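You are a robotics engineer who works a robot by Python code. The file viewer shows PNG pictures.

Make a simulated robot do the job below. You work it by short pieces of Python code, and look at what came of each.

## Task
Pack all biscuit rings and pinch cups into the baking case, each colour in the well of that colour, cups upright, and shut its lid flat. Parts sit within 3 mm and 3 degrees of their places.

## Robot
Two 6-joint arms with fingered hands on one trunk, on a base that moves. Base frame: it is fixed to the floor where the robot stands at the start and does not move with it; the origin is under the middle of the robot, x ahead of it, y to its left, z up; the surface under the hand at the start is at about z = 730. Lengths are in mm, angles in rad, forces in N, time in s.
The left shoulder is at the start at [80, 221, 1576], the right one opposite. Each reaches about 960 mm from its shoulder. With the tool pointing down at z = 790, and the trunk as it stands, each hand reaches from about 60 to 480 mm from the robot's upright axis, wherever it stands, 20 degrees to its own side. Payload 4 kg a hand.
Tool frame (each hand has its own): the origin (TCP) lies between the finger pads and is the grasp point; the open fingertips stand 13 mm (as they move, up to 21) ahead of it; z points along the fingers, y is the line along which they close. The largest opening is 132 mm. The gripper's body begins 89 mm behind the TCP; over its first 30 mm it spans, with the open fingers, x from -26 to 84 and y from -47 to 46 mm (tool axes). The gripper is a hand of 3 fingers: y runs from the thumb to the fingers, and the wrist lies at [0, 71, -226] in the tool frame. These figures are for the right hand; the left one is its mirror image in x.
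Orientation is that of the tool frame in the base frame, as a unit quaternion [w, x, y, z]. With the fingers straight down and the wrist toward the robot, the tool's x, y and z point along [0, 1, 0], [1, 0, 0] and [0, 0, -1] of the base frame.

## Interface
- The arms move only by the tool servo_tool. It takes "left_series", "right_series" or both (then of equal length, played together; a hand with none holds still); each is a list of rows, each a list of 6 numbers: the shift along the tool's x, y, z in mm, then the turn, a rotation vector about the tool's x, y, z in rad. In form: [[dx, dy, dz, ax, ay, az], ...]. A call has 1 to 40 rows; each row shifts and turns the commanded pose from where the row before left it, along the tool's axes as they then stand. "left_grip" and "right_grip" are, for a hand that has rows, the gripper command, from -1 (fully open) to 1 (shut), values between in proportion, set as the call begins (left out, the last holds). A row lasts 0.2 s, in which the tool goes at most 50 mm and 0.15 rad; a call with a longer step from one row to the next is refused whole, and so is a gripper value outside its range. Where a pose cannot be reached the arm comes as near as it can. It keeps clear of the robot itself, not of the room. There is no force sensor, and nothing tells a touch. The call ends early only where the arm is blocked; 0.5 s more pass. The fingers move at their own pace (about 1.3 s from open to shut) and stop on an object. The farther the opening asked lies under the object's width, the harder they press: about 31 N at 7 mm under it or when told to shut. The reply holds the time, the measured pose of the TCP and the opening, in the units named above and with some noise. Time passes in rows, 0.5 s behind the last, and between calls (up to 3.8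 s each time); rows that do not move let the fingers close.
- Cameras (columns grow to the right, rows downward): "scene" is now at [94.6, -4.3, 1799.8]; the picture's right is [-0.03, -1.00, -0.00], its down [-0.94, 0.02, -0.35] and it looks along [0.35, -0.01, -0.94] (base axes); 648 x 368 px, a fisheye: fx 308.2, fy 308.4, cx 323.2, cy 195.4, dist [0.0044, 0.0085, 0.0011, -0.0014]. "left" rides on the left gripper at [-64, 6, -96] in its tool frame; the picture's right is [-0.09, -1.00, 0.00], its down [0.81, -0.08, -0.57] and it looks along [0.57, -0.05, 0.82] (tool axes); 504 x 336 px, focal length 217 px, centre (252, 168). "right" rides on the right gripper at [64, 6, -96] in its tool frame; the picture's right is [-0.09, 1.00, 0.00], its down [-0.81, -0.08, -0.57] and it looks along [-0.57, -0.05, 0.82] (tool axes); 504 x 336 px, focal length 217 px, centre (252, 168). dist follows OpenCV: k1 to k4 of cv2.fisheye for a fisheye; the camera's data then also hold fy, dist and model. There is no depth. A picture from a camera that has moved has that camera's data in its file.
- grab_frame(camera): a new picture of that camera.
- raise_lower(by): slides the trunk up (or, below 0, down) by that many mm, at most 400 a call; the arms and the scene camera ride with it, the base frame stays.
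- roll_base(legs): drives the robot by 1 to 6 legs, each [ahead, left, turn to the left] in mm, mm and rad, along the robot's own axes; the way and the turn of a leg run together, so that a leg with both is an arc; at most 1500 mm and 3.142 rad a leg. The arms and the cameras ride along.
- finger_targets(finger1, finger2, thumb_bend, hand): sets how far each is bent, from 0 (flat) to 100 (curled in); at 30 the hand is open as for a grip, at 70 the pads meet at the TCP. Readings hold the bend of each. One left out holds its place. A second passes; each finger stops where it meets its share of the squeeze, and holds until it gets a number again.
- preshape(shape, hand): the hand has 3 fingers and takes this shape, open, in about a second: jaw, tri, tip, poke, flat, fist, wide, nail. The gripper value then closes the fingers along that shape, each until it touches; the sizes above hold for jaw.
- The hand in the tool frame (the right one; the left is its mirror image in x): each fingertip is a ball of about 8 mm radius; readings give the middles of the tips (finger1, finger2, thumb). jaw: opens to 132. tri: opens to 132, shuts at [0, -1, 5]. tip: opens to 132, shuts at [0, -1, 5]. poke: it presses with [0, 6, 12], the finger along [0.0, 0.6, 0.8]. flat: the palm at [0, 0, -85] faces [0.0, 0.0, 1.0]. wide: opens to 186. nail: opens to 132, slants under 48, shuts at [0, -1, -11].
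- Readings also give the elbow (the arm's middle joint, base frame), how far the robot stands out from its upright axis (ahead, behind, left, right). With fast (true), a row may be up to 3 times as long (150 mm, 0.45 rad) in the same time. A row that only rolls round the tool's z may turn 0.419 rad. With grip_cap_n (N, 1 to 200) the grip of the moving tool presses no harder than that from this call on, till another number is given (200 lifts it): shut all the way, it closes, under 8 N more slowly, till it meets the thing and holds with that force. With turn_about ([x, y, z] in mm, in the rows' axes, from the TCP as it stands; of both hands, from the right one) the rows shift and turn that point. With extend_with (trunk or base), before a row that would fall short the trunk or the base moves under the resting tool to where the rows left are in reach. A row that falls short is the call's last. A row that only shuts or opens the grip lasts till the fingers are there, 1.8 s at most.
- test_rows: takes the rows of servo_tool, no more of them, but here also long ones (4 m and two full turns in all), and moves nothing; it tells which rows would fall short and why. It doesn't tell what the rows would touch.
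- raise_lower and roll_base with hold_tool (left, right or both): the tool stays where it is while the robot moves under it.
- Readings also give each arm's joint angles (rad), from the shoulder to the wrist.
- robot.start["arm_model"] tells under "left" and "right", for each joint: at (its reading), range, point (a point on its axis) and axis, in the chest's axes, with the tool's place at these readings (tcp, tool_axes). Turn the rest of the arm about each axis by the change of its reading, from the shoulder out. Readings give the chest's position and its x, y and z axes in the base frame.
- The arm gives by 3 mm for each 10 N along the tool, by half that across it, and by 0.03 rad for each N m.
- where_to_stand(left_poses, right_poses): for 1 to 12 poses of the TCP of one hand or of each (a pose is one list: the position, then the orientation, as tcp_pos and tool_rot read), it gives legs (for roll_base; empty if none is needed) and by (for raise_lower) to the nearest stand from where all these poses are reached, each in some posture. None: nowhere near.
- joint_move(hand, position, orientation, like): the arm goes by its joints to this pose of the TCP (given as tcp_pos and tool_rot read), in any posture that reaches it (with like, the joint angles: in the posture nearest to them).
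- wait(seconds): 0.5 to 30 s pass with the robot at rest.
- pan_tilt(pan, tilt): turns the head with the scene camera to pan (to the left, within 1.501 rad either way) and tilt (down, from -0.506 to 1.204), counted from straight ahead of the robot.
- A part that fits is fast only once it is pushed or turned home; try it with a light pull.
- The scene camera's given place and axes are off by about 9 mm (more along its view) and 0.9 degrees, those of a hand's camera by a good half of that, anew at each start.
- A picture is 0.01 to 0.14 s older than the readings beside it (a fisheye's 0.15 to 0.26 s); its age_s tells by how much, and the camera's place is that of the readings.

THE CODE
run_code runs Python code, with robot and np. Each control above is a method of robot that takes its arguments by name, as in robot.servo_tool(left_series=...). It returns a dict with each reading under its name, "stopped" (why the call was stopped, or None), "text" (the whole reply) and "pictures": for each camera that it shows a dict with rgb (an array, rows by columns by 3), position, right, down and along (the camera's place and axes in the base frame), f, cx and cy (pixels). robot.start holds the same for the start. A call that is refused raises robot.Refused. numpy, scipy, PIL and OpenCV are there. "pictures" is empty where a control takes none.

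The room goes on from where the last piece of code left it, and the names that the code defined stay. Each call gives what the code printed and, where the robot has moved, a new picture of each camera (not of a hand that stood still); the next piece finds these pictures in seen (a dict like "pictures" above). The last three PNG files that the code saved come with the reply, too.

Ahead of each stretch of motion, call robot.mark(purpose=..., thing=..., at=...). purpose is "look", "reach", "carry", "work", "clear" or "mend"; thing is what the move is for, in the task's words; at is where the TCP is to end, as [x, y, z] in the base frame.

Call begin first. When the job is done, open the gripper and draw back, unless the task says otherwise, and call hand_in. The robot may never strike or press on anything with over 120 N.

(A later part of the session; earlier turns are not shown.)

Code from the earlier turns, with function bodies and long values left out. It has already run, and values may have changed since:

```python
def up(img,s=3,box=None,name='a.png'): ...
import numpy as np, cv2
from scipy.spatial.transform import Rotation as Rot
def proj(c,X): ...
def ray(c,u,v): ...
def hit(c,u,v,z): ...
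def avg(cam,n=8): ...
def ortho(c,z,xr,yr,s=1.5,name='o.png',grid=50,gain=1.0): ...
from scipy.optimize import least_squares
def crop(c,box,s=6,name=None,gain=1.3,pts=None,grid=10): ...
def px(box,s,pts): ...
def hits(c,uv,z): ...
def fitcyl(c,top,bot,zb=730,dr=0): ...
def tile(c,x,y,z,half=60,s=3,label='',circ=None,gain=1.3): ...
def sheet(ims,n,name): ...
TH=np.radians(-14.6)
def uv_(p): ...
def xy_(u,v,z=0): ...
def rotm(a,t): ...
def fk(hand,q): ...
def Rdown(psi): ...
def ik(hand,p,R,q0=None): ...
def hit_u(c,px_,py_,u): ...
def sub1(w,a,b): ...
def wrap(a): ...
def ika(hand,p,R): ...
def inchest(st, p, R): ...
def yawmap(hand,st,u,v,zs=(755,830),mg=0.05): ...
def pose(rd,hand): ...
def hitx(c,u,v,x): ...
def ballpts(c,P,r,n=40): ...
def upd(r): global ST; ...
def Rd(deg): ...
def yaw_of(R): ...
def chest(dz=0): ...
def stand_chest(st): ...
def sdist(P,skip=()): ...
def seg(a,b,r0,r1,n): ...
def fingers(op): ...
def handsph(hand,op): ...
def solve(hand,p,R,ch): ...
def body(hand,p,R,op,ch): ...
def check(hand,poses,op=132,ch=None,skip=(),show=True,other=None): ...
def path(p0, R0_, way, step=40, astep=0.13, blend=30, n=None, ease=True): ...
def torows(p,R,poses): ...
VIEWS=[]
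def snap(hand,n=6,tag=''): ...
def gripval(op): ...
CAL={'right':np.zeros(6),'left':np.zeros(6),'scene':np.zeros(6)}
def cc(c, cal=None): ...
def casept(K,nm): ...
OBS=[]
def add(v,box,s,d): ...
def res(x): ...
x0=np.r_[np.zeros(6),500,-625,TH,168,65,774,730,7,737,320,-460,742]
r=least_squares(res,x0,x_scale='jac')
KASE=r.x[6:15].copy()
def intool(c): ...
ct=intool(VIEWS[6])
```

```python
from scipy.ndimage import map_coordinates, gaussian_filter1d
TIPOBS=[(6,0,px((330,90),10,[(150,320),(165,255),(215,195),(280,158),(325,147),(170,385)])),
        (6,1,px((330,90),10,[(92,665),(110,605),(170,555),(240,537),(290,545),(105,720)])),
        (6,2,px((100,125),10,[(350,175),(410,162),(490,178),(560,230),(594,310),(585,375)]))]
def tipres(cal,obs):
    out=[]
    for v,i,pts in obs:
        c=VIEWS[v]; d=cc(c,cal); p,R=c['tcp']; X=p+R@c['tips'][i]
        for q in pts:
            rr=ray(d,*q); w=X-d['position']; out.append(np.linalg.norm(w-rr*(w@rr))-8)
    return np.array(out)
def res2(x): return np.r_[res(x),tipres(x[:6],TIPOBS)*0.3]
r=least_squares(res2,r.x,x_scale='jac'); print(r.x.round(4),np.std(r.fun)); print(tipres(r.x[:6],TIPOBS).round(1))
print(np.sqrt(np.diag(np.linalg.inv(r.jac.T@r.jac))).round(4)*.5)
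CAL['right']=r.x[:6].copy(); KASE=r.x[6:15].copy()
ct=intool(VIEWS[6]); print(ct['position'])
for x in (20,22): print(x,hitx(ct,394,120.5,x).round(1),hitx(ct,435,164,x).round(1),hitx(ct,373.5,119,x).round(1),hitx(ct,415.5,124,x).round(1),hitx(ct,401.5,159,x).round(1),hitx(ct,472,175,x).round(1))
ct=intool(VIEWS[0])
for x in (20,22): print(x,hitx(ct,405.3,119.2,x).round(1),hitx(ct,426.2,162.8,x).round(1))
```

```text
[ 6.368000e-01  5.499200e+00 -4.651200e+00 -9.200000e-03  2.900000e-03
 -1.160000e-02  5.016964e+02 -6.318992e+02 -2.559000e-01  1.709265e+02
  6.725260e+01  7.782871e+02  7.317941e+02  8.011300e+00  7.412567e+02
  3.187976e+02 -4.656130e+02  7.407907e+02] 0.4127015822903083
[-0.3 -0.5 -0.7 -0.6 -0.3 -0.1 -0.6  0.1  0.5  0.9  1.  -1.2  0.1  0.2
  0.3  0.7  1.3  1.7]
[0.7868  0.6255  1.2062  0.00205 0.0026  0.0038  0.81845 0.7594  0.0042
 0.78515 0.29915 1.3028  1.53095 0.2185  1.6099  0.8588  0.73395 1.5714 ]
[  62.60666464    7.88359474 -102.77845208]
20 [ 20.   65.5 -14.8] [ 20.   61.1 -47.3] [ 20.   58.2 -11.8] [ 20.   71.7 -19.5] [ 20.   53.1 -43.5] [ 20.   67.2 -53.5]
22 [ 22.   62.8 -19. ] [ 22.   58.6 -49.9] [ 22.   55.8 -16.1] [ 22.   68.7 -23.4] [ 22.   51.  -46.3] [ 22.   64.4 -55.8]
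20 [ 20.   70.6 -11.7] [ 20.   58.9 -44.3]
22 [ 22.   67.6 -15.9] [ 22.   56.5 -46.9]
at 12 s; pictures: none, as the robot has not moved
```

```python
ZT=731.0
FK={'yt':[8,30,61.2,74.1],'dj':[(26,-5),(44,-10),(65.5,-14.8),(70.6,-11.7)],'mj':[(52,-30),(58,-40),(61.1,-47.3),(58.9,-44.3)]}
def fingers(op,tips=None):
    out=[]
    for i,(x,s) in enumerate(((12,1),(-12,1),(0,-1))):
        yt=op/2+8 if tips is None else abs(tips[i][1]); zt=5 if tips is None else tips[i][2]
        if tips is not None: x=tips[i][0]
        dj=[np.interp(yt,FK['yt'],[a[k] for a in FK['dj']]) for k in (0,1)]; mj=[np.interp(yt,FK['yt'],[a[k] for a in FK['mj']]) for k in (0,1)]
        out+=[seg([x,s*yt,zt],[x,s*dj[0],dj[1]],8,9,6),seg([x,s*dj[0],dj[1]],[x,s*mj[0],mj[1]],9,10.5,8),seg([x,s*mj[0],mj[1]],[x,s*36,-88],10.5,12,8)]
    return np.vstack(out)
OBJ={}
def setobj(k,x,y,d,h,z0=None): OBJ[k]=dict(x=x,y=y,r=d/2,h=h,z0=ZT if z0 is None else z0,t=3.0 if k[0]=='B' else 1.4)
for k,v in {'B1':(229,-560,89,29),'B2':(682,-530,78,26),'B3':(561,-283,53,19),'B4':(574,594,66,22),'R1':(511,-465,89,30),'R2':(203,-690,74,30),'R3':(293,-711,47,30),'R4':(300,-51,27,30),'R5':(858,518,57,30),'R6':(777,530,36,30),'R7':(705,557,75,30),
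 'S1':(569,-796,94,30),'S2':(401,-747,84,30),'S3':(393,-438,55,30),'S4':(617,-201,65,30),'S5':(411,-93,34,30),'S6':(938,425,75,30),'S7':(489,625,44,30)}.items(): setobj(k,*v)
def visible(c,X,own=None,fm=3.0):
    C=c['position']; D=X-C; L=np.linalg.norm(D,axis=1); d=D/L[:,None]; ok=(d@c['along'])>0.2
    uv=proj(c,X); H,W=c['rgb'].shape[:2]; ok&=(uv[:,0]>4)&(uv[:,0]<W-5)&(uv[:,1]>4)&(uv[:,1]<H-5)
    if 'tcp' in c:
        F=fingers(0,c['tips']); Fp=F[:,:3]@c['tcp'][1].T+c['tcp'][0]-C; t=d@Fp.T
        dist=np.sqrt(np.maximum((Fp**2).sum(1)[None]-t*t,0)); ok&=~((dist<F[:,3]+fm)&(t<L[:,None]+5)).any(1)
    for k,o in c.get('objs',OBJ).items():
        ox=C[0]-o['x']; oy=C[1]-o['y']; a=d[:,0]**2+d[:,1]**2+1e-12; b=ox*d[:,0]+oy*d[:,1]
        for rr,mz in ((o['r']-o['t']/2,0),) if k==own else ((o['r']+1,1.5),(o['r']-o['t']-1,1.5)):
            disc=b*b-a*(ox*ox+oy*oy-rr*rr); sq=np.sqrt(np.maximum(disc,0))
            for t in ((-b-sq)/a,(-b+sq)/a):
                z=C[2]+t*d[:,2]
                if k==own: ok&=~((disc>0)&(t>0)&(t<L-4)&(z>o['z0']+1)&(z<o['z0']+o['h']+1.5))
                else: ok&=~((disc>0)&(t>0)&(t<L-1)&(z>o['z0']-1)&(z<o['z0']+o['h']+mz))
    K=c.get('kase',KASE); cx,cy,a,hl,hw,zt,zb,tw,zf=K; M=rotm([0,0,1],-a); Ck=M@(C-[cx,cy,0]); dk=d@M.T; dk=np.where(abs(dk)<1e-9,1e-9,dk)
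    if own!='case':
      for lo,hi in (((-hl,-hw),(-hl+tw,hw)),((hl-tw,-hw),(hl,hw)),((-hl,-hw),(hl,-hw+tw)),((-hl,hw-tw),(hl,hw))):
        t0=(np.r_[lo,zb]-1.5-Ck)/dk; t1=(np.r_[hi,zt]+1.5-Ck)/dk; tn=np.minimum(t0,t1).max(1); tf=np.maximum(t0,t1).min(1)
        ok&=~((tn<tf)&(tn<L-1)&(tf>0))
    return ok
def search(c,X,T,mode,w):
    p=proj(c,X); t=proj(c,X+T*0.5)-p; t/=np.linalg.norm(t,axis=1,keepdims=True)+1e-9; n=np.stack([t[:,1],-t[:,0]],1)
    s=np.arange(-w-3,w+3.01,0.25)
    if 'lin' not in c: c['lin']=np.sqrt(c['rgb'].astype(np.float32)+4)*12
    pr=0
    for k in (-1,0,1):
        q=p[:,None]+k*t[:,None]+s[None,:,None]*n[:,None]
        pr=pr+np.stack([map_coordinates(c['lin'][...,j],[q[...,1],q[...,0]],order=1,mode='nearest') for j in range(3)],-1)/3
    if mode=='edge': g=np.linalg.norm(gaussian_filter1d(pr,2,axis=1,order=1),axis=2)*4
    else: g=np.maximum(-gaussian_filter1d(pr.mean(2),mode,axis=1,order=2),0)*mode*mode
    lm=(g>=np.roll(g,1,1))&(g>=np.roll(g,-1,1))&(abs(s)<=w)[None]
    sc=g*lm*np.exp(-0.5*(s/(0.7*w))**2)[None]; i=np.clip(sc.argmax(1),1,len(s)-2); j=np.arange(len(i))
    a,b,d=g[j,i-1],g[j,i],g[j,i+1]; off=s[i]+0.25*np.clip(0.5*(a-d)/(a-2*b+d-1e-9),-1,1)
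    return p+off[:,None]*n,n,np.where(sc[j,i]>0,b,0)
def circ(x,y,z,r,a): return np.stack([x+r*np.cos(a),y+r*np.sin(a),np.full(len(a),z,float)],1)
def curves(k,o):
    if k[0]=='B': return {'to':(o['r'],o['z0']+o['h'],'edge'),'ti':(o['r']-o['t'],o['z0']+o['h'],'edge'),'bo':(o['r'],o['z0'],'edge')}
    return {'top':(o['r']-o['t']/2,o['z0']+o['h'],3),'bo':(o['r'],o['z0'],'edge'),'bi':(o['r']-o['t'],o['z0'],'edge')}
def measure(c,k,o,w,only=None):
    out=[]
    for nm,(r_,z,mode) in curves(k,o).items():
        if only and nm not in only: continue
        sz=r_*c['f']/np.linalg.norm(c['position']-[o['x'],o['y'],z]); a=np.linspace(0,2*np.pi,int(np.clip(sz*2.5,24,120)),endpoint=False)
        X=circ(o['x'],o['y'],z,r_,a); ok=visible(c,X,k)
        if nm in('bo','bi'):
            nr=np.stack([np.cos(a),np.sin(a)],1); dv=c['position']-X; face=(nr*dv[:,:2]).sum(1)/dv[:,2]*o['h']
            ok&=(face>4) if nm=='bo' else (face<-4)
        if ok.sum()<3: continue
        a=a[ok]; q,n,s=search(c,X[ok],np.stack([-np.sin(a),np.cos(a),0*a],1),mode,w); g=s>1.2
        if g.sum()>2: out.append((nm,a[g],q[g],n[g],np.minimum(s[g]/5,1)**.5))
    return out
def cres(c,k,o,ms):
    cv=curves(k,o)
    return np.concatenate([((proj(c,circ(o['x'],o['y'],cv[nm][1],cv[nm][0],a))-q)*n).sum(1)*wt for nm,a,q,n,wt in ms]+[np.zeros(0)])
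def fitobj(k,cams,free=('x','y','r','h'),ws=(4,3,2,1.5),only=None,show=True):
    o=OBJ[k]
    for w in ws:
        M=[measure(c,k,o,w,only) for c in cams]; x0=np.array([o[f] for f in free],float)
        def rs(x):
            oo=dict(o); oo.update(zip(free,x)); return np.concatenate([cres(c,k,oo,m) for c,m in zip(cams,M)]+[(x-x0)*0.05])
        r=least_squares(rs,x0,loss='soft_l1',f_scale=0.4); o.update(zip(free,map(float,r.x)))
    if show: print(k,'xy %.1f %.1f'%(o['x'],o['y']),'uv',uv_([o['x'],o['y']]),'d %.1f h %.1f z0 %.1f t %.1f'%(2*o['r'],o['h'],o['z0'],o['t']),'n',len(r.fun),'med %.2f'%np.median(abs(r.fun)))
    return o
def overlay(c,ks,name=None,box=None,s=None,extra=(),gain=1.7):
    pts=list(extra); allp=[]
    for k in ks:
        o=OBJ[k]
        for nm,(r_,z,mode) in curves(k,o).items():
            X=circ(o['x'],o['y'],z,r_,np.linspace(0,2*np.pi,40,endpoint=False)); ok=visible(c,X,k,0)
            pts.append((proj(c,X[ok]),(0,255,0) if nm[0]=='t' else (255,255,0))); allp.append(proj(c,X))
    if box is None:
        A=np.vstack(allp); H,W=c['rgb'].shape[:2]
        box=(int(np.clip(A[:,0].min()-14,0,W-30)),int(np.clip(A[:,1].min()-14,0,H-30)),int(np.clip(A[:,0].max()+14,30,W)),int(np.clip(A[:,1].max()+14,30,H)))
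    s=s or max(1,min(8,int(700/max(box[2]-box[0],box[3]-box[1]))))
    return crop(c,box,s,name,gain,pts,0)
RV=[cc(VIEWS[i]) for i in (0,2,6)]
for k in ('B1','B2','R1','R2','R3','S1','S2','S3'): fitobj(k,RV,free=('x','y','r','h')+(('t',) if k[0]=='B' else ()))
for i,c in enumerate(RV): overlay(c,['B1','B2','R1','R2','R3','S1','S2','S3'],'c%d.png'%i,(0,0,504,336),3)
```

```text
B1 xy 227.3 -560.9 uv [ 361.4 -485.5] d 86.7 h 26.2 z0 731.0 t 2.0 n 353 med 0.56
B2 xy 681.2 -529.8 uv [ 792.7 -341. ] d 75.4 h 27.0 z0 731.0 t -0.2 n 205 med 0.37
R1 xy 509.5 -472.0 uv [ 612.  -328.3] d 90.7 h 30.9 z0 731.0 t 1.4 n 200 med 0.29
R2 xy 201.4 -693.7 uv [ 369.7 -620.6] d 73.7 h 30.4 z0 731.0 t 1.4 n 119 med 0.52
R3 xy 292.9 -717.7 uv [ 464.4 -620.7] d 47.6 h 34.4 z0 731.0 t 1.4 n 84 med 0.40
S1 xy 576.2 -808.7 uv [ 761.5 -637.3] d 97.0 h 29.2 z0 731.0 t 1.4 n 189 med 0.15
S2 xy 402.2 -759.0 uv [ 580.6 -633.1] d 85.9 h 29.3 z0 731.0 t 1.4 n 223 med 0.20
S3 xy 391.3 -442.0 uv [ 490.1 -329.1] d 53.3 h 30.4 z0 731.0 t 1.4 n 180 med 0.33
at 12 s; pictures: c0.png, c1.png, c2.png
```

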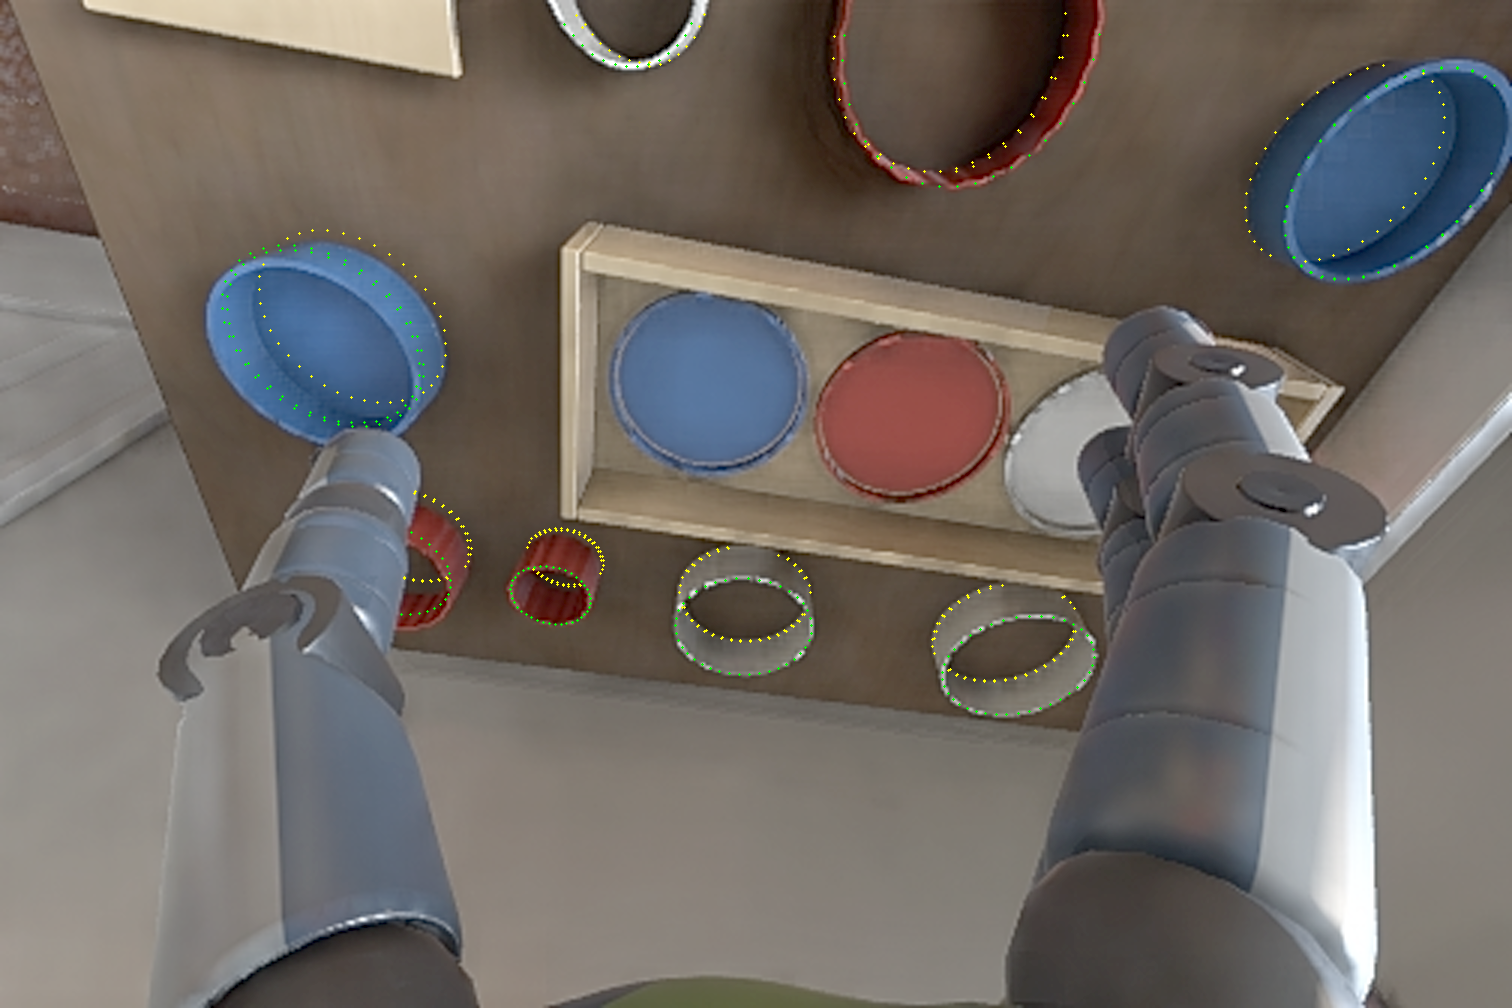

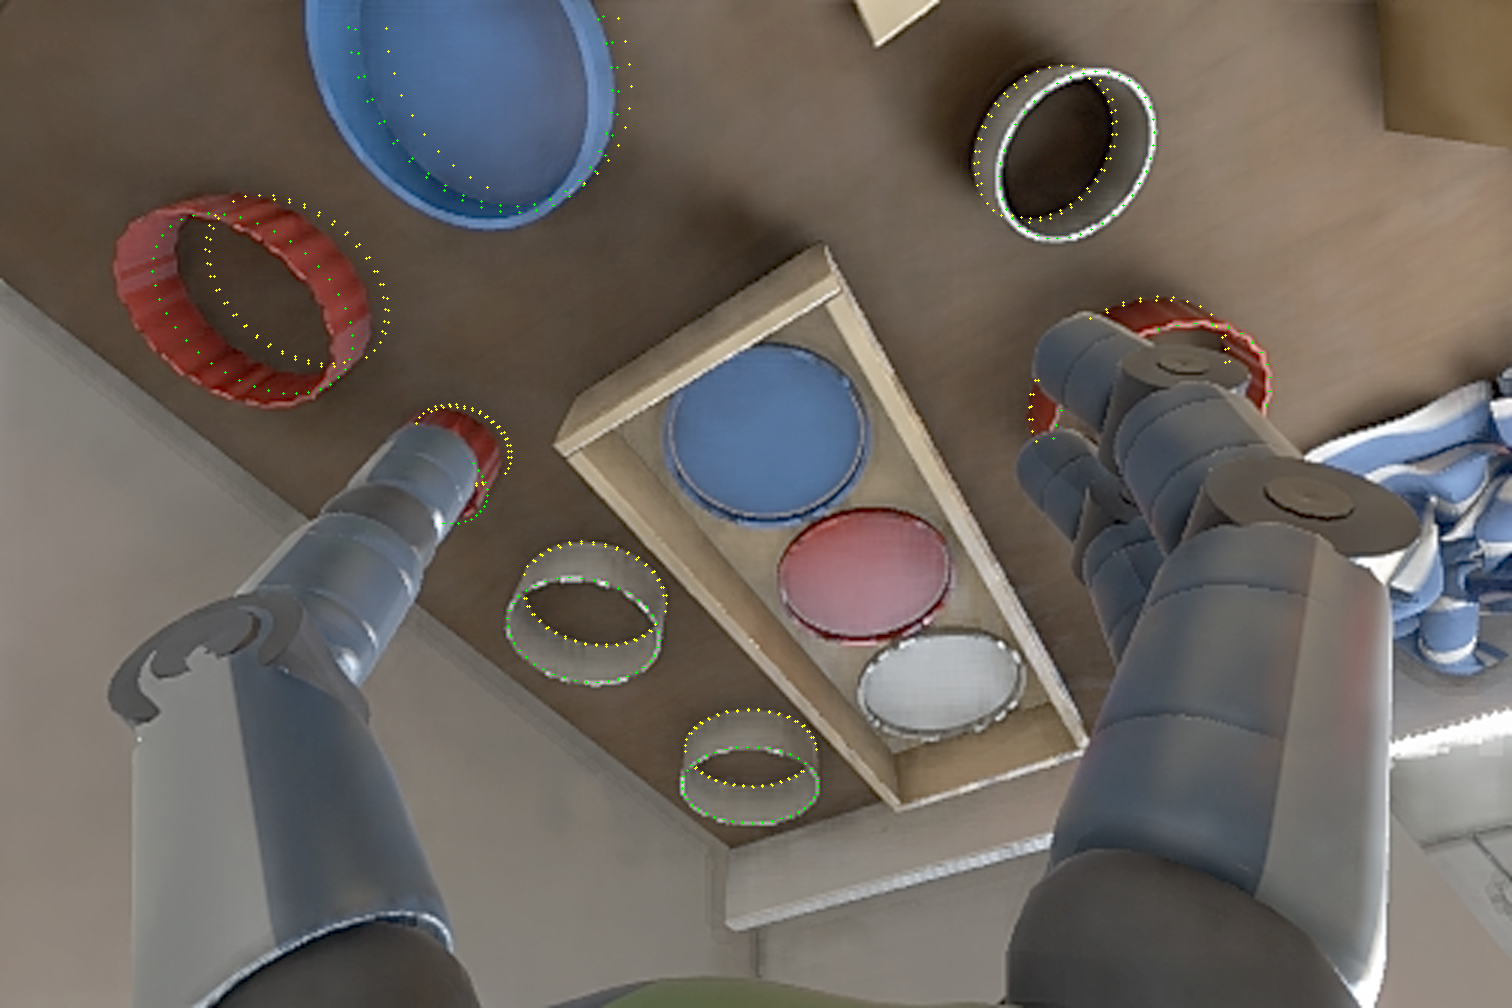

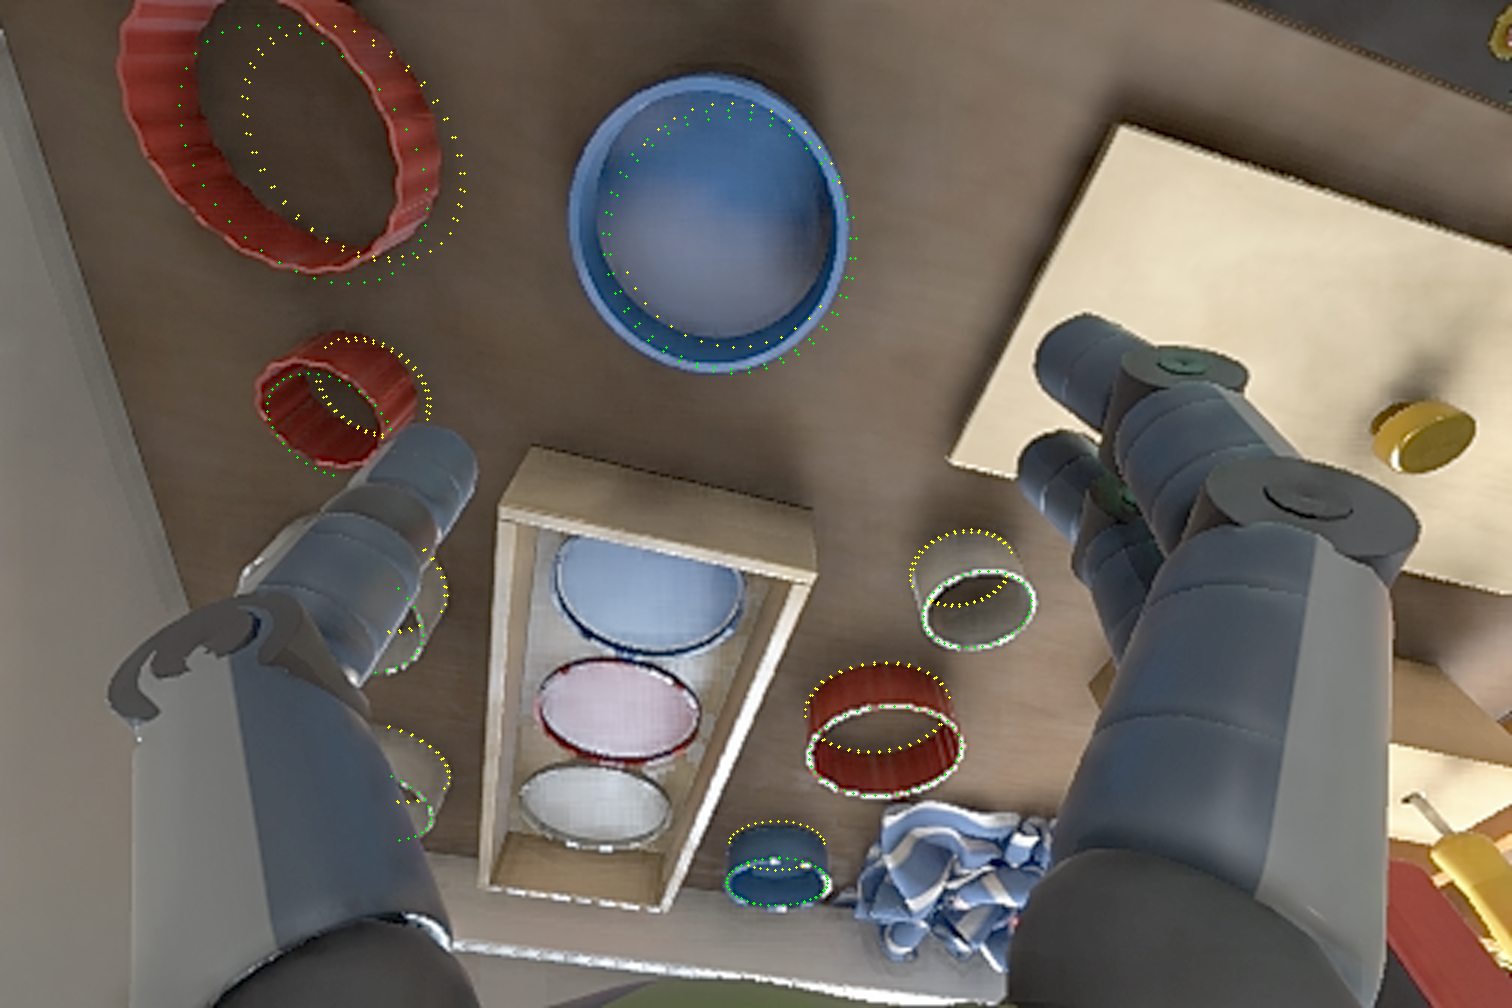

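```python
from scipy.ndimage import gaussian_filter
def grads(c):
    if 'gx' not in c:
        L=np.sqrt(c['rgb'].astype(np.float32)+4)*12
        c['gx']=np.stack([gaussian_filter(L[...,j],0.8,order=(0,1)) for j in range(3)],-1); c['gy']=np.stack([gaussian_filter(L[...,j],0.8,order=(1,0)) for j in range(3)],-1)
    return c['gx'],c['gy']
def coarse(k,cams,rng=12,step=1.0,drs=(0,),only=None):
    o=OBJ[k]; gx_=np.arange(-rng,rng+.01,step); G=np.stack(np.meshgrid(gx_,gx_,indexing='ij'),-1).reshape(-1,2); G3=np.c_[G,np.zeros(len(G))]; best=(-1,)
    for dr in drs:
        oo=dict(o); oo['r']+=dr; sc=np.zeros(len(G)); cnt=0
        for c in cams:
            gx,gy=grads(c); H,W=gx.shape[:2]
            for nm,(r_,z,mode) in curves(k,oo).items():
                if only and nm not in only: continue
                a=np.linspace(0,2*np.pi,48,endpoint=False); X=circ(o['x'],o['y'],z,r_,a); ok=visible(c,X-(dr*np.c_[np.cos(a),np.sin(a),0*a]),k)
                if nm in('bo','bi'):
                    dv=c['position']-X; face=(np.cos(a)*dv[:,0]+np.sin(a)*dv[:,1]); ok&=(face>0) if nm=='bo' else (face<0)
                if not ok.any(): continue
                X=X[ok]; a=a[ok]; t=proj(c,X+0.5*np.c_[-np.sin(a),np.cos(a),0*a])-proj(c,X); t/=np.linalg.norm(t,axis=1,keepdims=True); n=np.c_[t[:,1],-t[:,0]]
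                for off in ((0,) if mode=='edge' else (-1,1)):
                    q=np.round(proj(c,X[None]+G3[:,None])+off*n[None]).astype(int); qx=np.clip(q[...,0],0,W-1); qy=np.clip(q[...,1],0,H-1)
                    g=np.linalg.norm(gx[qy,qx]*n[None,:,0,None]+gy[qy,qx]*n[None,:,1,None],axis=-1)
                    sc+=np.minimum(g,8).sum(1)*(1 if mode=='edge' else .7); cnt+=len(a)
        i=sc.argmax()
        if cnt and sc[i]/cnt>best[0]: best=(sc[i]/cnt,G[i],dr)
    if best[0]>0: o['x']+=best[1][0]; o['y']+=best[1][1]; o['r']+=best[2]
setobj('B1',227,-566,90,30); setobj('B2',682,-530,78,27); setobj('R2',198,-700,79,30); setobj('R3',292,-720,47,30)
for k in ('B1','B2','R2','R3'):
    coarse(k,RV,10,1,(-3,-2,-1,0,1,2,3)); fitobj(k,RV,free=('x','y','r','h')+(('t',) if k[0]=='B' else ()),ws=(2,1.5,1.2))
KS=['B1','B2','R1','R2','R3','S1','S2','S3']
def joint(hand,vs,ks,extra=None,w=1.5,it=2,tipobs=(),zfree=True,vsig=None):
    global ZT
    for _ in range(it):
        cams=[cc(VIEWS[v]) for v in vs]; M={(v,k):measure(c,k,OBJ[k],w) for v,c in zip(vs,cams) for k in ks}
        def un(x): return {k:dict(OBJ[k],x=x[7+4*i],y=x[8+4*i],r=x[9+4*i],h=x[10+4*i],z0=OBJ[k]['z0']+x[6]) for i,k in enumerate(ks)}
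        nb=7+4*len(ks)
        x0=np.r_[CAL[hand],0,np.concatenate([[OBJ[k][f] for f in 'xyrh'] for k in ks]),np.zeros(6*len(vs) if vsig else 0)]
        def rs(x):
            O=un(x); out=[]
            for j,v in enumerate(vs):
                c=cc(VIEWS[v],x[:6]+(x[nb+6*j:nb+6*j+6] if vsig else 0))
                out+=[cres(c,k,O[k],M[v,k]) for k in ks]
            if vsig: out.append((x[nb:].reshape(-1,6)/np.repeat(vsig,3)).ravel()*0.8)
            return np.concatenate(out+[tipres(x[:6],tipobs)*0.6,x[:3]/5,x[3:6]/0.009,(x[6:nb]-x0[6:nb])*0.02])
        r=least_squares(rs,x0,loss='soft_l1',f_scale=0.5,x_scale='jac',max_nfev=25)
        CAL[hand]=r.x[:6].copy(); O=un(r.x); ZT+=r.x[6]
        for k in OBJ:
            if k in O: OBJ[k].update(O[k])
            else: OBJ[k]['z0']+=r.x[6]
        print('cal',CAL[hand].round(4),'ZT %.1f'%ZT,'med %.3f'%np.median(abs(r.fun)))
    if vsig: print(r.x[nb:].reshape(-1,6).round(4))
    for k in ks: o=OBJ[k]; print(k,'xy %.1f %.1f'%(o['x'],o['y']),'uv',uv_([o['x'],o['y']]),'d %.1f h %.1f t %.1f'%(2*o['r'],o['h'],o['t']))
np.set_printoptions(suppress=True,linewidth=160)
joint('right',[0,2,4,6],KS,tipobs=TIPOBS)
RV=[cc(VIEWS[i]) for i in (0,2,6)]
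for i,c in enumerate(RV): overlay(c,KS,'c%d.png'%i,(0,0,504,336),3)
```

```text
B1 xy 221.9 -568.0 uv [ 357.9 -493.7] d 92.5 h 30.6 z0 731.0 t 3.2 n 445 med 0.18
B2 xy 684.0 -529.9 uv [ 795.4 -340.3] d 79.4 h 26.2 z0 731.0 t 3.1 n 201 med 0.20
R2 xy 194.0 -703.9 uv [ 365.2 -632.3] d 80.1 h 29.7 z0 731.0 t 1.4 n 249 med 0.23
R3 xy 290.1 -723.2 uv [ 463.  -626.7] d 47.7 h 29.6 z0 731.0 t 1.4 n 123 med 0.22
cal [ 1.5929  5.5011 -8.3107 -0.0075  0.003  -0.0139] ZT 730.2 med 0.281
cal [ 1.7369  5.5474 -9.2449 -0.0068  0.0032 -0.0151] ZT 729.9 med 0.314
B1 xy 219.3 -567.1 uv [ 355.2 -493.5] d 94.0 h 30.9 t 3.2
B2 xy 688.5 -526.8 uv [ 799.1 -336.2] d 80.5 h 26.3 t 3.1
R1 xy 511.4 -468.5 uv [ 613.  -324.4] d 92.5 h 30.4 t 1.4
R2 xy 191.3 -705.6 uv [ 363.  -634.6] d 81.7 h 30.1 t 1.4
R3 xy 289.2 -724.7 uv [ 462.5 -628.4] d 48.7 h 29.8 t 1.4
S1 xy 579.5 -809.4 uv [ 764.8 -637.2] d 97.9 h 29.6 t 1.4
S2 xy 403.2 -760.2 uv [ 581.8 -634. ] d 86.9 h 29.5 t 1.4
S3 xy 391.1 -438.2 uv [ 488.9 -325.5] d 54.2 h 30.7 t 1.4
at 12 s; pictures: c0.png, c1.png, c2.png
```

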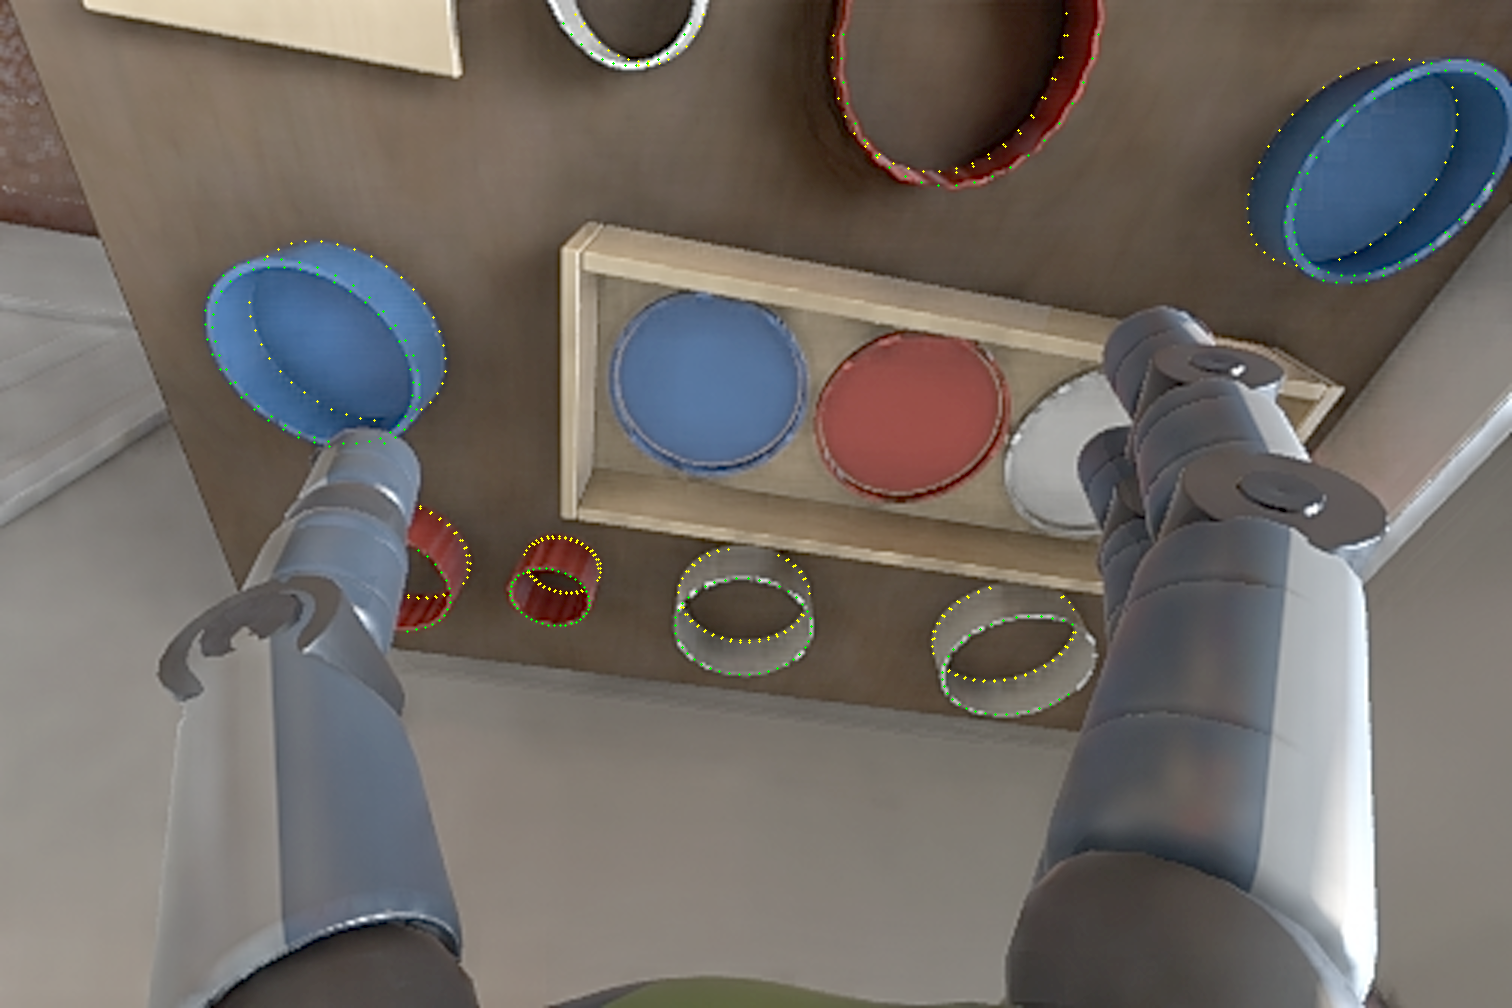

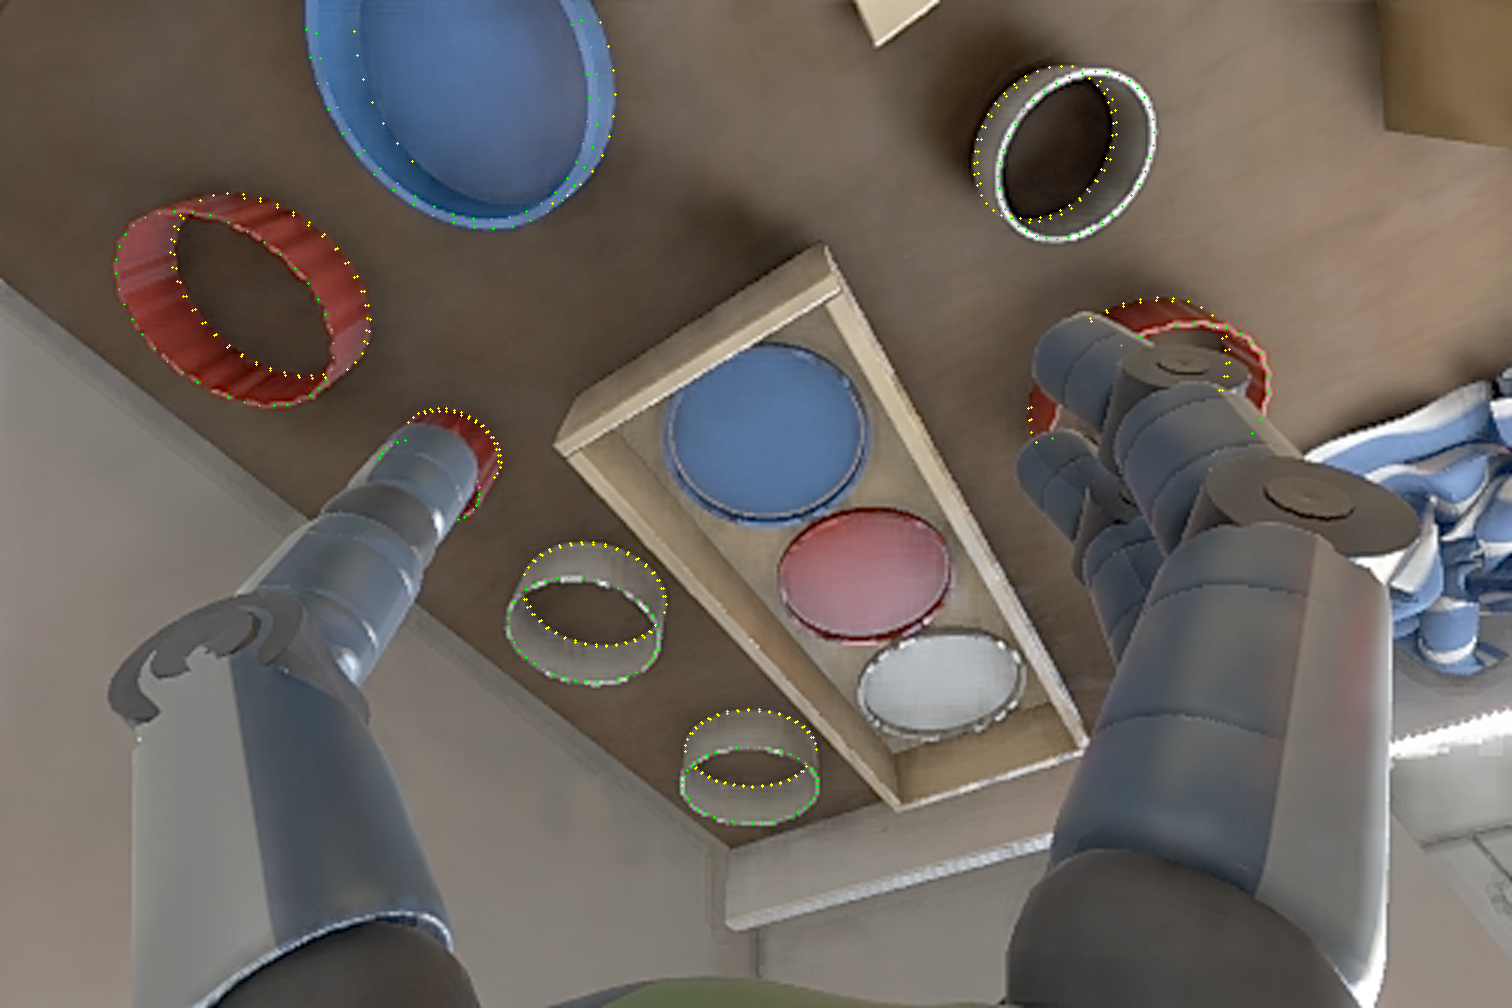

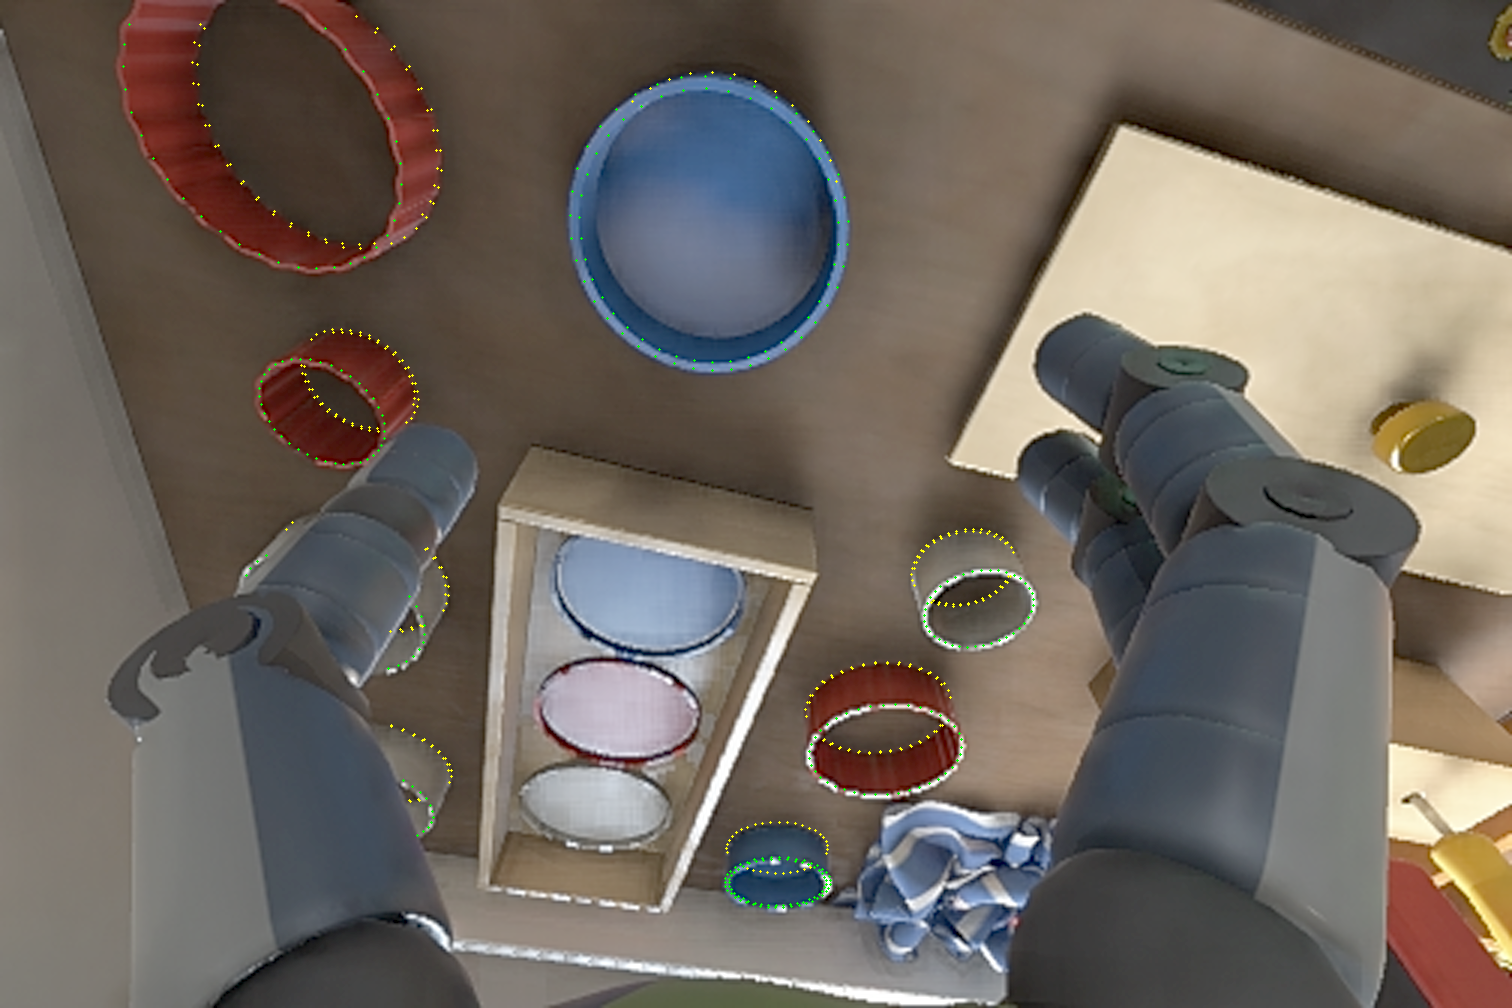

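```python
for v in (0,2,4,6,1,3,5,7):
    c=VIEWS[v]; p,R=c['tcp']; M=np.stack([c['right'],c['down'],c['along']],1)
    sx=1 if c['hand']=='right' else -1
    print(v,c['position'],p,(c['position']-R@[64*sx,6,-96]-p).round(1),Rot.from_matrix(R.T@M).as_rotvec().round(4))
import copy
sv=(copy.deepcopy(OBJ),CAL['right'].copy(),ZT)
joint('right',[0,2,4,6],KS,tipobs=TIPOBS,vsig=(0.6,0.002))
print(tipres(CAL['right'],TIPOBS).round(1))
```

```text
0 [ 436.  -462.2 1036.3] [ 429.1 -527.1  941.9] [ 0.6  0.9 -1.6] [-0.463  -0.5056  1.6066]
2 [ 285.2 -491.5 1009.3] [ 329.1 -540.5  914.7] [-0.4  1.8 -1.5] [-0.4649 -0.5096  1.6062]
4 [ 163.5 -550.3  981.1] [ 229.7 -552.2  885.5] [-1.9  2.1 -0.4] [-0.4613 -0.5081  1.6067]
6 [ 164.3 -551.9  982.5] [ 229.2 -553.3  886.7] [-0.6  1.4 -0.2] [-0.4645 -0.5076  1.6056]
1 [ 566.2 -114.8 1082.6] [559.7 -52.9 986.4] [0.2 2.4 0.4] [-0.4631  0.5049 -1.6071]
3 [ 489.7  117.3 1012. ] [546.  145.6 916.2] [ 0.4  2.1 -0.2] [-0.4622  0.5079 -1.6067]
5 [ 484.8  318.3 1005.4] [534.  276.2 910.4] [ 1.   1.4 -0.8] [-0.4659  0.5046 -1.6066]
7 [ 485.9  317.5 1007.1] [533.9 276.3 910.9] [2.2 0.5 0.4] [-0.4658  0.5057 -1.6075]
cal [ 0.3355  5.797  -4.6947 -0.0087  0.0004 -0.0109] ZT 732.3 med 0.120
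cal [ 0.3068  5.8067 -4.7395 -0.0087  0.0004 -0.0106] ZT 732.3 med 0.123
[[ 0.0311  0.4537  0.1707 -0.0013 -0.0002 -0.    ]
 [ 0.1728 -0.1797 -0.8081  0.0013 -0.     -0.0001]
 [-0.546   0.4572  0.0144 -0.0007  0.0008 -0.0005]
 [ 0.4527 -0.7096  0.29    0.0003 -0.0002  0.0003]]
B1 xy 221.0 -568.1 uv [ 357.1 -494. ] d 92.0 h 30.5 t 3.2
B2 xy 682.2 -531.1 uv [ 794. -342.] d 79.2 h 25.6 t 3.1
R1 xy 508.3 -472.9 uv [ 611.1 -329.5] d 90.9 h 29.6 t 1.4
R2 xy 192.9 -703.3 uv [ 363.9 -632. ] d 79.9 h 29.6 t 1.4
R3 xy 288.7 -722.8 uv [ 461.5 -626.7] d 47.6 h 29.5 t 1.4
S1 xy 573.7 -808.4 uv [ 759.  -637.7] d 96.6 h 29.0 t 1.4
S2 xy 400.5 -758.8 uv [ 578.8 -633.3] d 85.6 h 29.1 t 1.4
S3 xy 390.3 -442.4 uv [ 489.2 -329.7] d 53.3 h 29.6 t 1.4
[ 0.3 -0.  -0.5 -0.7 -0.6  0.5 -0.   0.4  0.5  0.6  0.5 -0.5  0.3  0.1 -0.2 -0.   0.6  1.1]
at 12 s; pictures: none, as the robot has not moved
```

```python
def cc(c,cal=None,d=None):
    cal=(CAL[c.get('hand','scene')] if cal is None else cal)+(c.get('dcal',0) if d is None else d)
    M=np.stack([c['right'],c['down'],c['along']],1); u_,_,v_=np.linalg.svd(M); M=u_@v_
    e=dict(c); e['position']=c['position']+M@cal[:3]; M=M@Rot.from_rotvec(cal[3:]).as_matrix()
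    e['right'],e['down'],e['along']=M.T; return e
for v,d in zip((0,2,4,6),[[0.0311,0.4537,0.1707,-0.0013,-0.0002,0],[0.1728,-0.1797,-0.8081,0.0013,0,-0.0001],[-0.546,0.4572,0.0144,-0.0007,0.0008,-0.0005],[0.4527,-0.7096,0.29,0.0003,-0.0002,0.0003]]): VIEWS[v]['dcal']=np.array(d)
def kase_lines(K):
    L=[]
    for a,b in (('NL','NR'),('NR','FR'),('FR','FL'),('FL','NL')):
        for t in ('ot','it','ob','if'): L.append((a+t,b+t))
    return L
def kmeasure(c,K,w,which=('ot','it','ob','if')):
    out=[]
    for a,b in kase_lines(K):
        if a[2:] not in which: continue
        A,B=casept(K,a),casept(K,b); T=(B-A)/np.linalg.norm(B-A); t=np.linspace(.06,.94,int(np.linalg.norm(B-A)/7))
        X=A+t[:,None]*(B-A); nout=np.cross(T,[0,0,1.]); nout*=np.sign(nout[:2]@(A[:2]-K[:2])); dv=c['position']-A; face=(nout@dv)/dv[2]*40
        typ=a[2:]
        if (typ=='ob' and face<6) or (typ=='if' and face>-6) or (typ=='ot' and 0<face<6) or (typ=='it' and -6<face<0): continue
        ok=visible(c,X,'case' if typ!='if' else None) if typ!='if' else visible(c,X-3*nout+[0,0,1])
        if ok.sum()<3: continue
        q,n,s=search(c,X[ok],np.tile(T,(ok.sum(),1)),'edge',w); g=s>1.2
        if g.sum()>2: out.append((a,b,t[ok][g],q[g],n[g],np.minimum(s[g]/5,1)**.5))
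    return out
def kres(c,K,ms):
    return np.concatenate([((proj(c,casept(K,a)+t[:,None]*(casept(K,b)-casept(K,a)))-q)*n).sum(1)*wt for a,b,t,q,n,wt in ms]+[np.zeros(0)])
def fitcase(cams,free=range(9),ws=(2,1.5,1.2),which=('ot','it','ob','if')):
    free=list(free)
    for w in ws:
        M=[kmeasure(c,KASE,w,which) for c in cams]; x0=KASE[free].copy()
        def rs(x):
            K=KASE.copy(); K[free]=x; return np.concatenate([kres(c,K,m) for c,m in zip(cams,M)]+[(x-x0)*.05])
        r=least_squares(rs,x0,loss='soft_l1',f_scale=0.4,x_scale='jac'); KASE[free]=r.x
    print('case uv',uv_(KASE[:2]),'ang %.2f'%np.degrees(KASE[2]),KASE[3:].round(1),'n',len(r.fun),'med %.2f'%np.median(abs(r.fun)))
def kase_pts(c,K=None):
    K=KASE if K is None else K; P=[]
    for a,b in kase_lines(K):
        if a[3]=='t': P.append(casept(K,a)+np.linspace(0,1,30)[:,None]*(casept(K,b)-casept(K,a)))
    P=np.vstack(P); return (proj(c,P[visible(c,P,'case',0)]),(255,0,255))
RV=[cc(VIEWS[i]) for i in (0,2,4,6)]
fitcase(RV)
WELL={}
def wmeasure(c,W,w):
    out=[]; a=np.linspace(0,2*np.pi,90,endpoint=False)
    for nm in ('to','bo','disc'):
        r_,z=wcurve(W,nm); X=circ(W['x'],W['y'],z,r_,a); ok=visible(c,X+[0,0,1.]); dv=c['position']-X; face=(np.cos(a)*dv[:,0]+np.sin(a)*dv[:,1])/dv[:,2]
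        ok&={'to':face<0,'bo':face>0.1,'disc':face<0.0}[nm]
        if ok.sum()<3: continue
        b=a[ok]; q,n,s=search(c,X[ok],np.c_[-np.sin(b),np.cos(b),0*b],'edge',w); g=s>1.2
        if g.sum()>2: out.append((nm,b[g],q[g],n[g],np.minimum(s[g]/5,1)**.5))
    return out
def wcurve(W,nm): return {'to':(W['r'],W['z0']+W['h']),'bo':(W['r'],W['z0']),'disc':(W['rd'],W['z0']+.3)}[nm]
def wres(c,W,ms): return np.concatenate([((proj(c,circ(W['x'],W['y'],wcurve(W,nm)[1],wcurve(W,nm)[0],a))-q)*n).sum(1)*wt for nm,a,q,n,wt in ms]+[np.zeros(0)])
def wpts(c,W):
    P=np.vstack([circ(W['x'],W['y'],wcurve(W,nm)[1],wcurve(W,nm)[0],np.linspace(0,2*np.pi,48,endpoint=False)) for nm in ('to','disc')])
    return (proj(c,P[visible(c,P+[0,0,1],None,0)]),(0,255,255))
e=np.array([np.cos(KASE[2]),np.sin(KASE[2])])
for k,s in (('b',-106),('r',-1),('s',105)):
    p=KASE[:2]+s*e; WELL[k]=dict(x=p[0],y=p[1],z0=KASE[8],r=51.,rd=47.,h=4.)
c=RV[0]; crop(c,(185,80,380,190),8,'c0.png',1.7,[wpts(c,W) for W in WELL.values()]+[kase_pts(c)],0)
c=RV[1]; crop(c,(200,100,360,260),8,'c1.png',1.7,[wpts(c,W) for W in WELL.values()]+[kase_pts(c)],0)
```

```text
case uv [ 644.1 -486.1] ang -14.80 [171.4  67.1 778.  732.7   7.5 739.1] n 1335 med 0.15
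at 12 s; pictures: c0.png, c1.png
```

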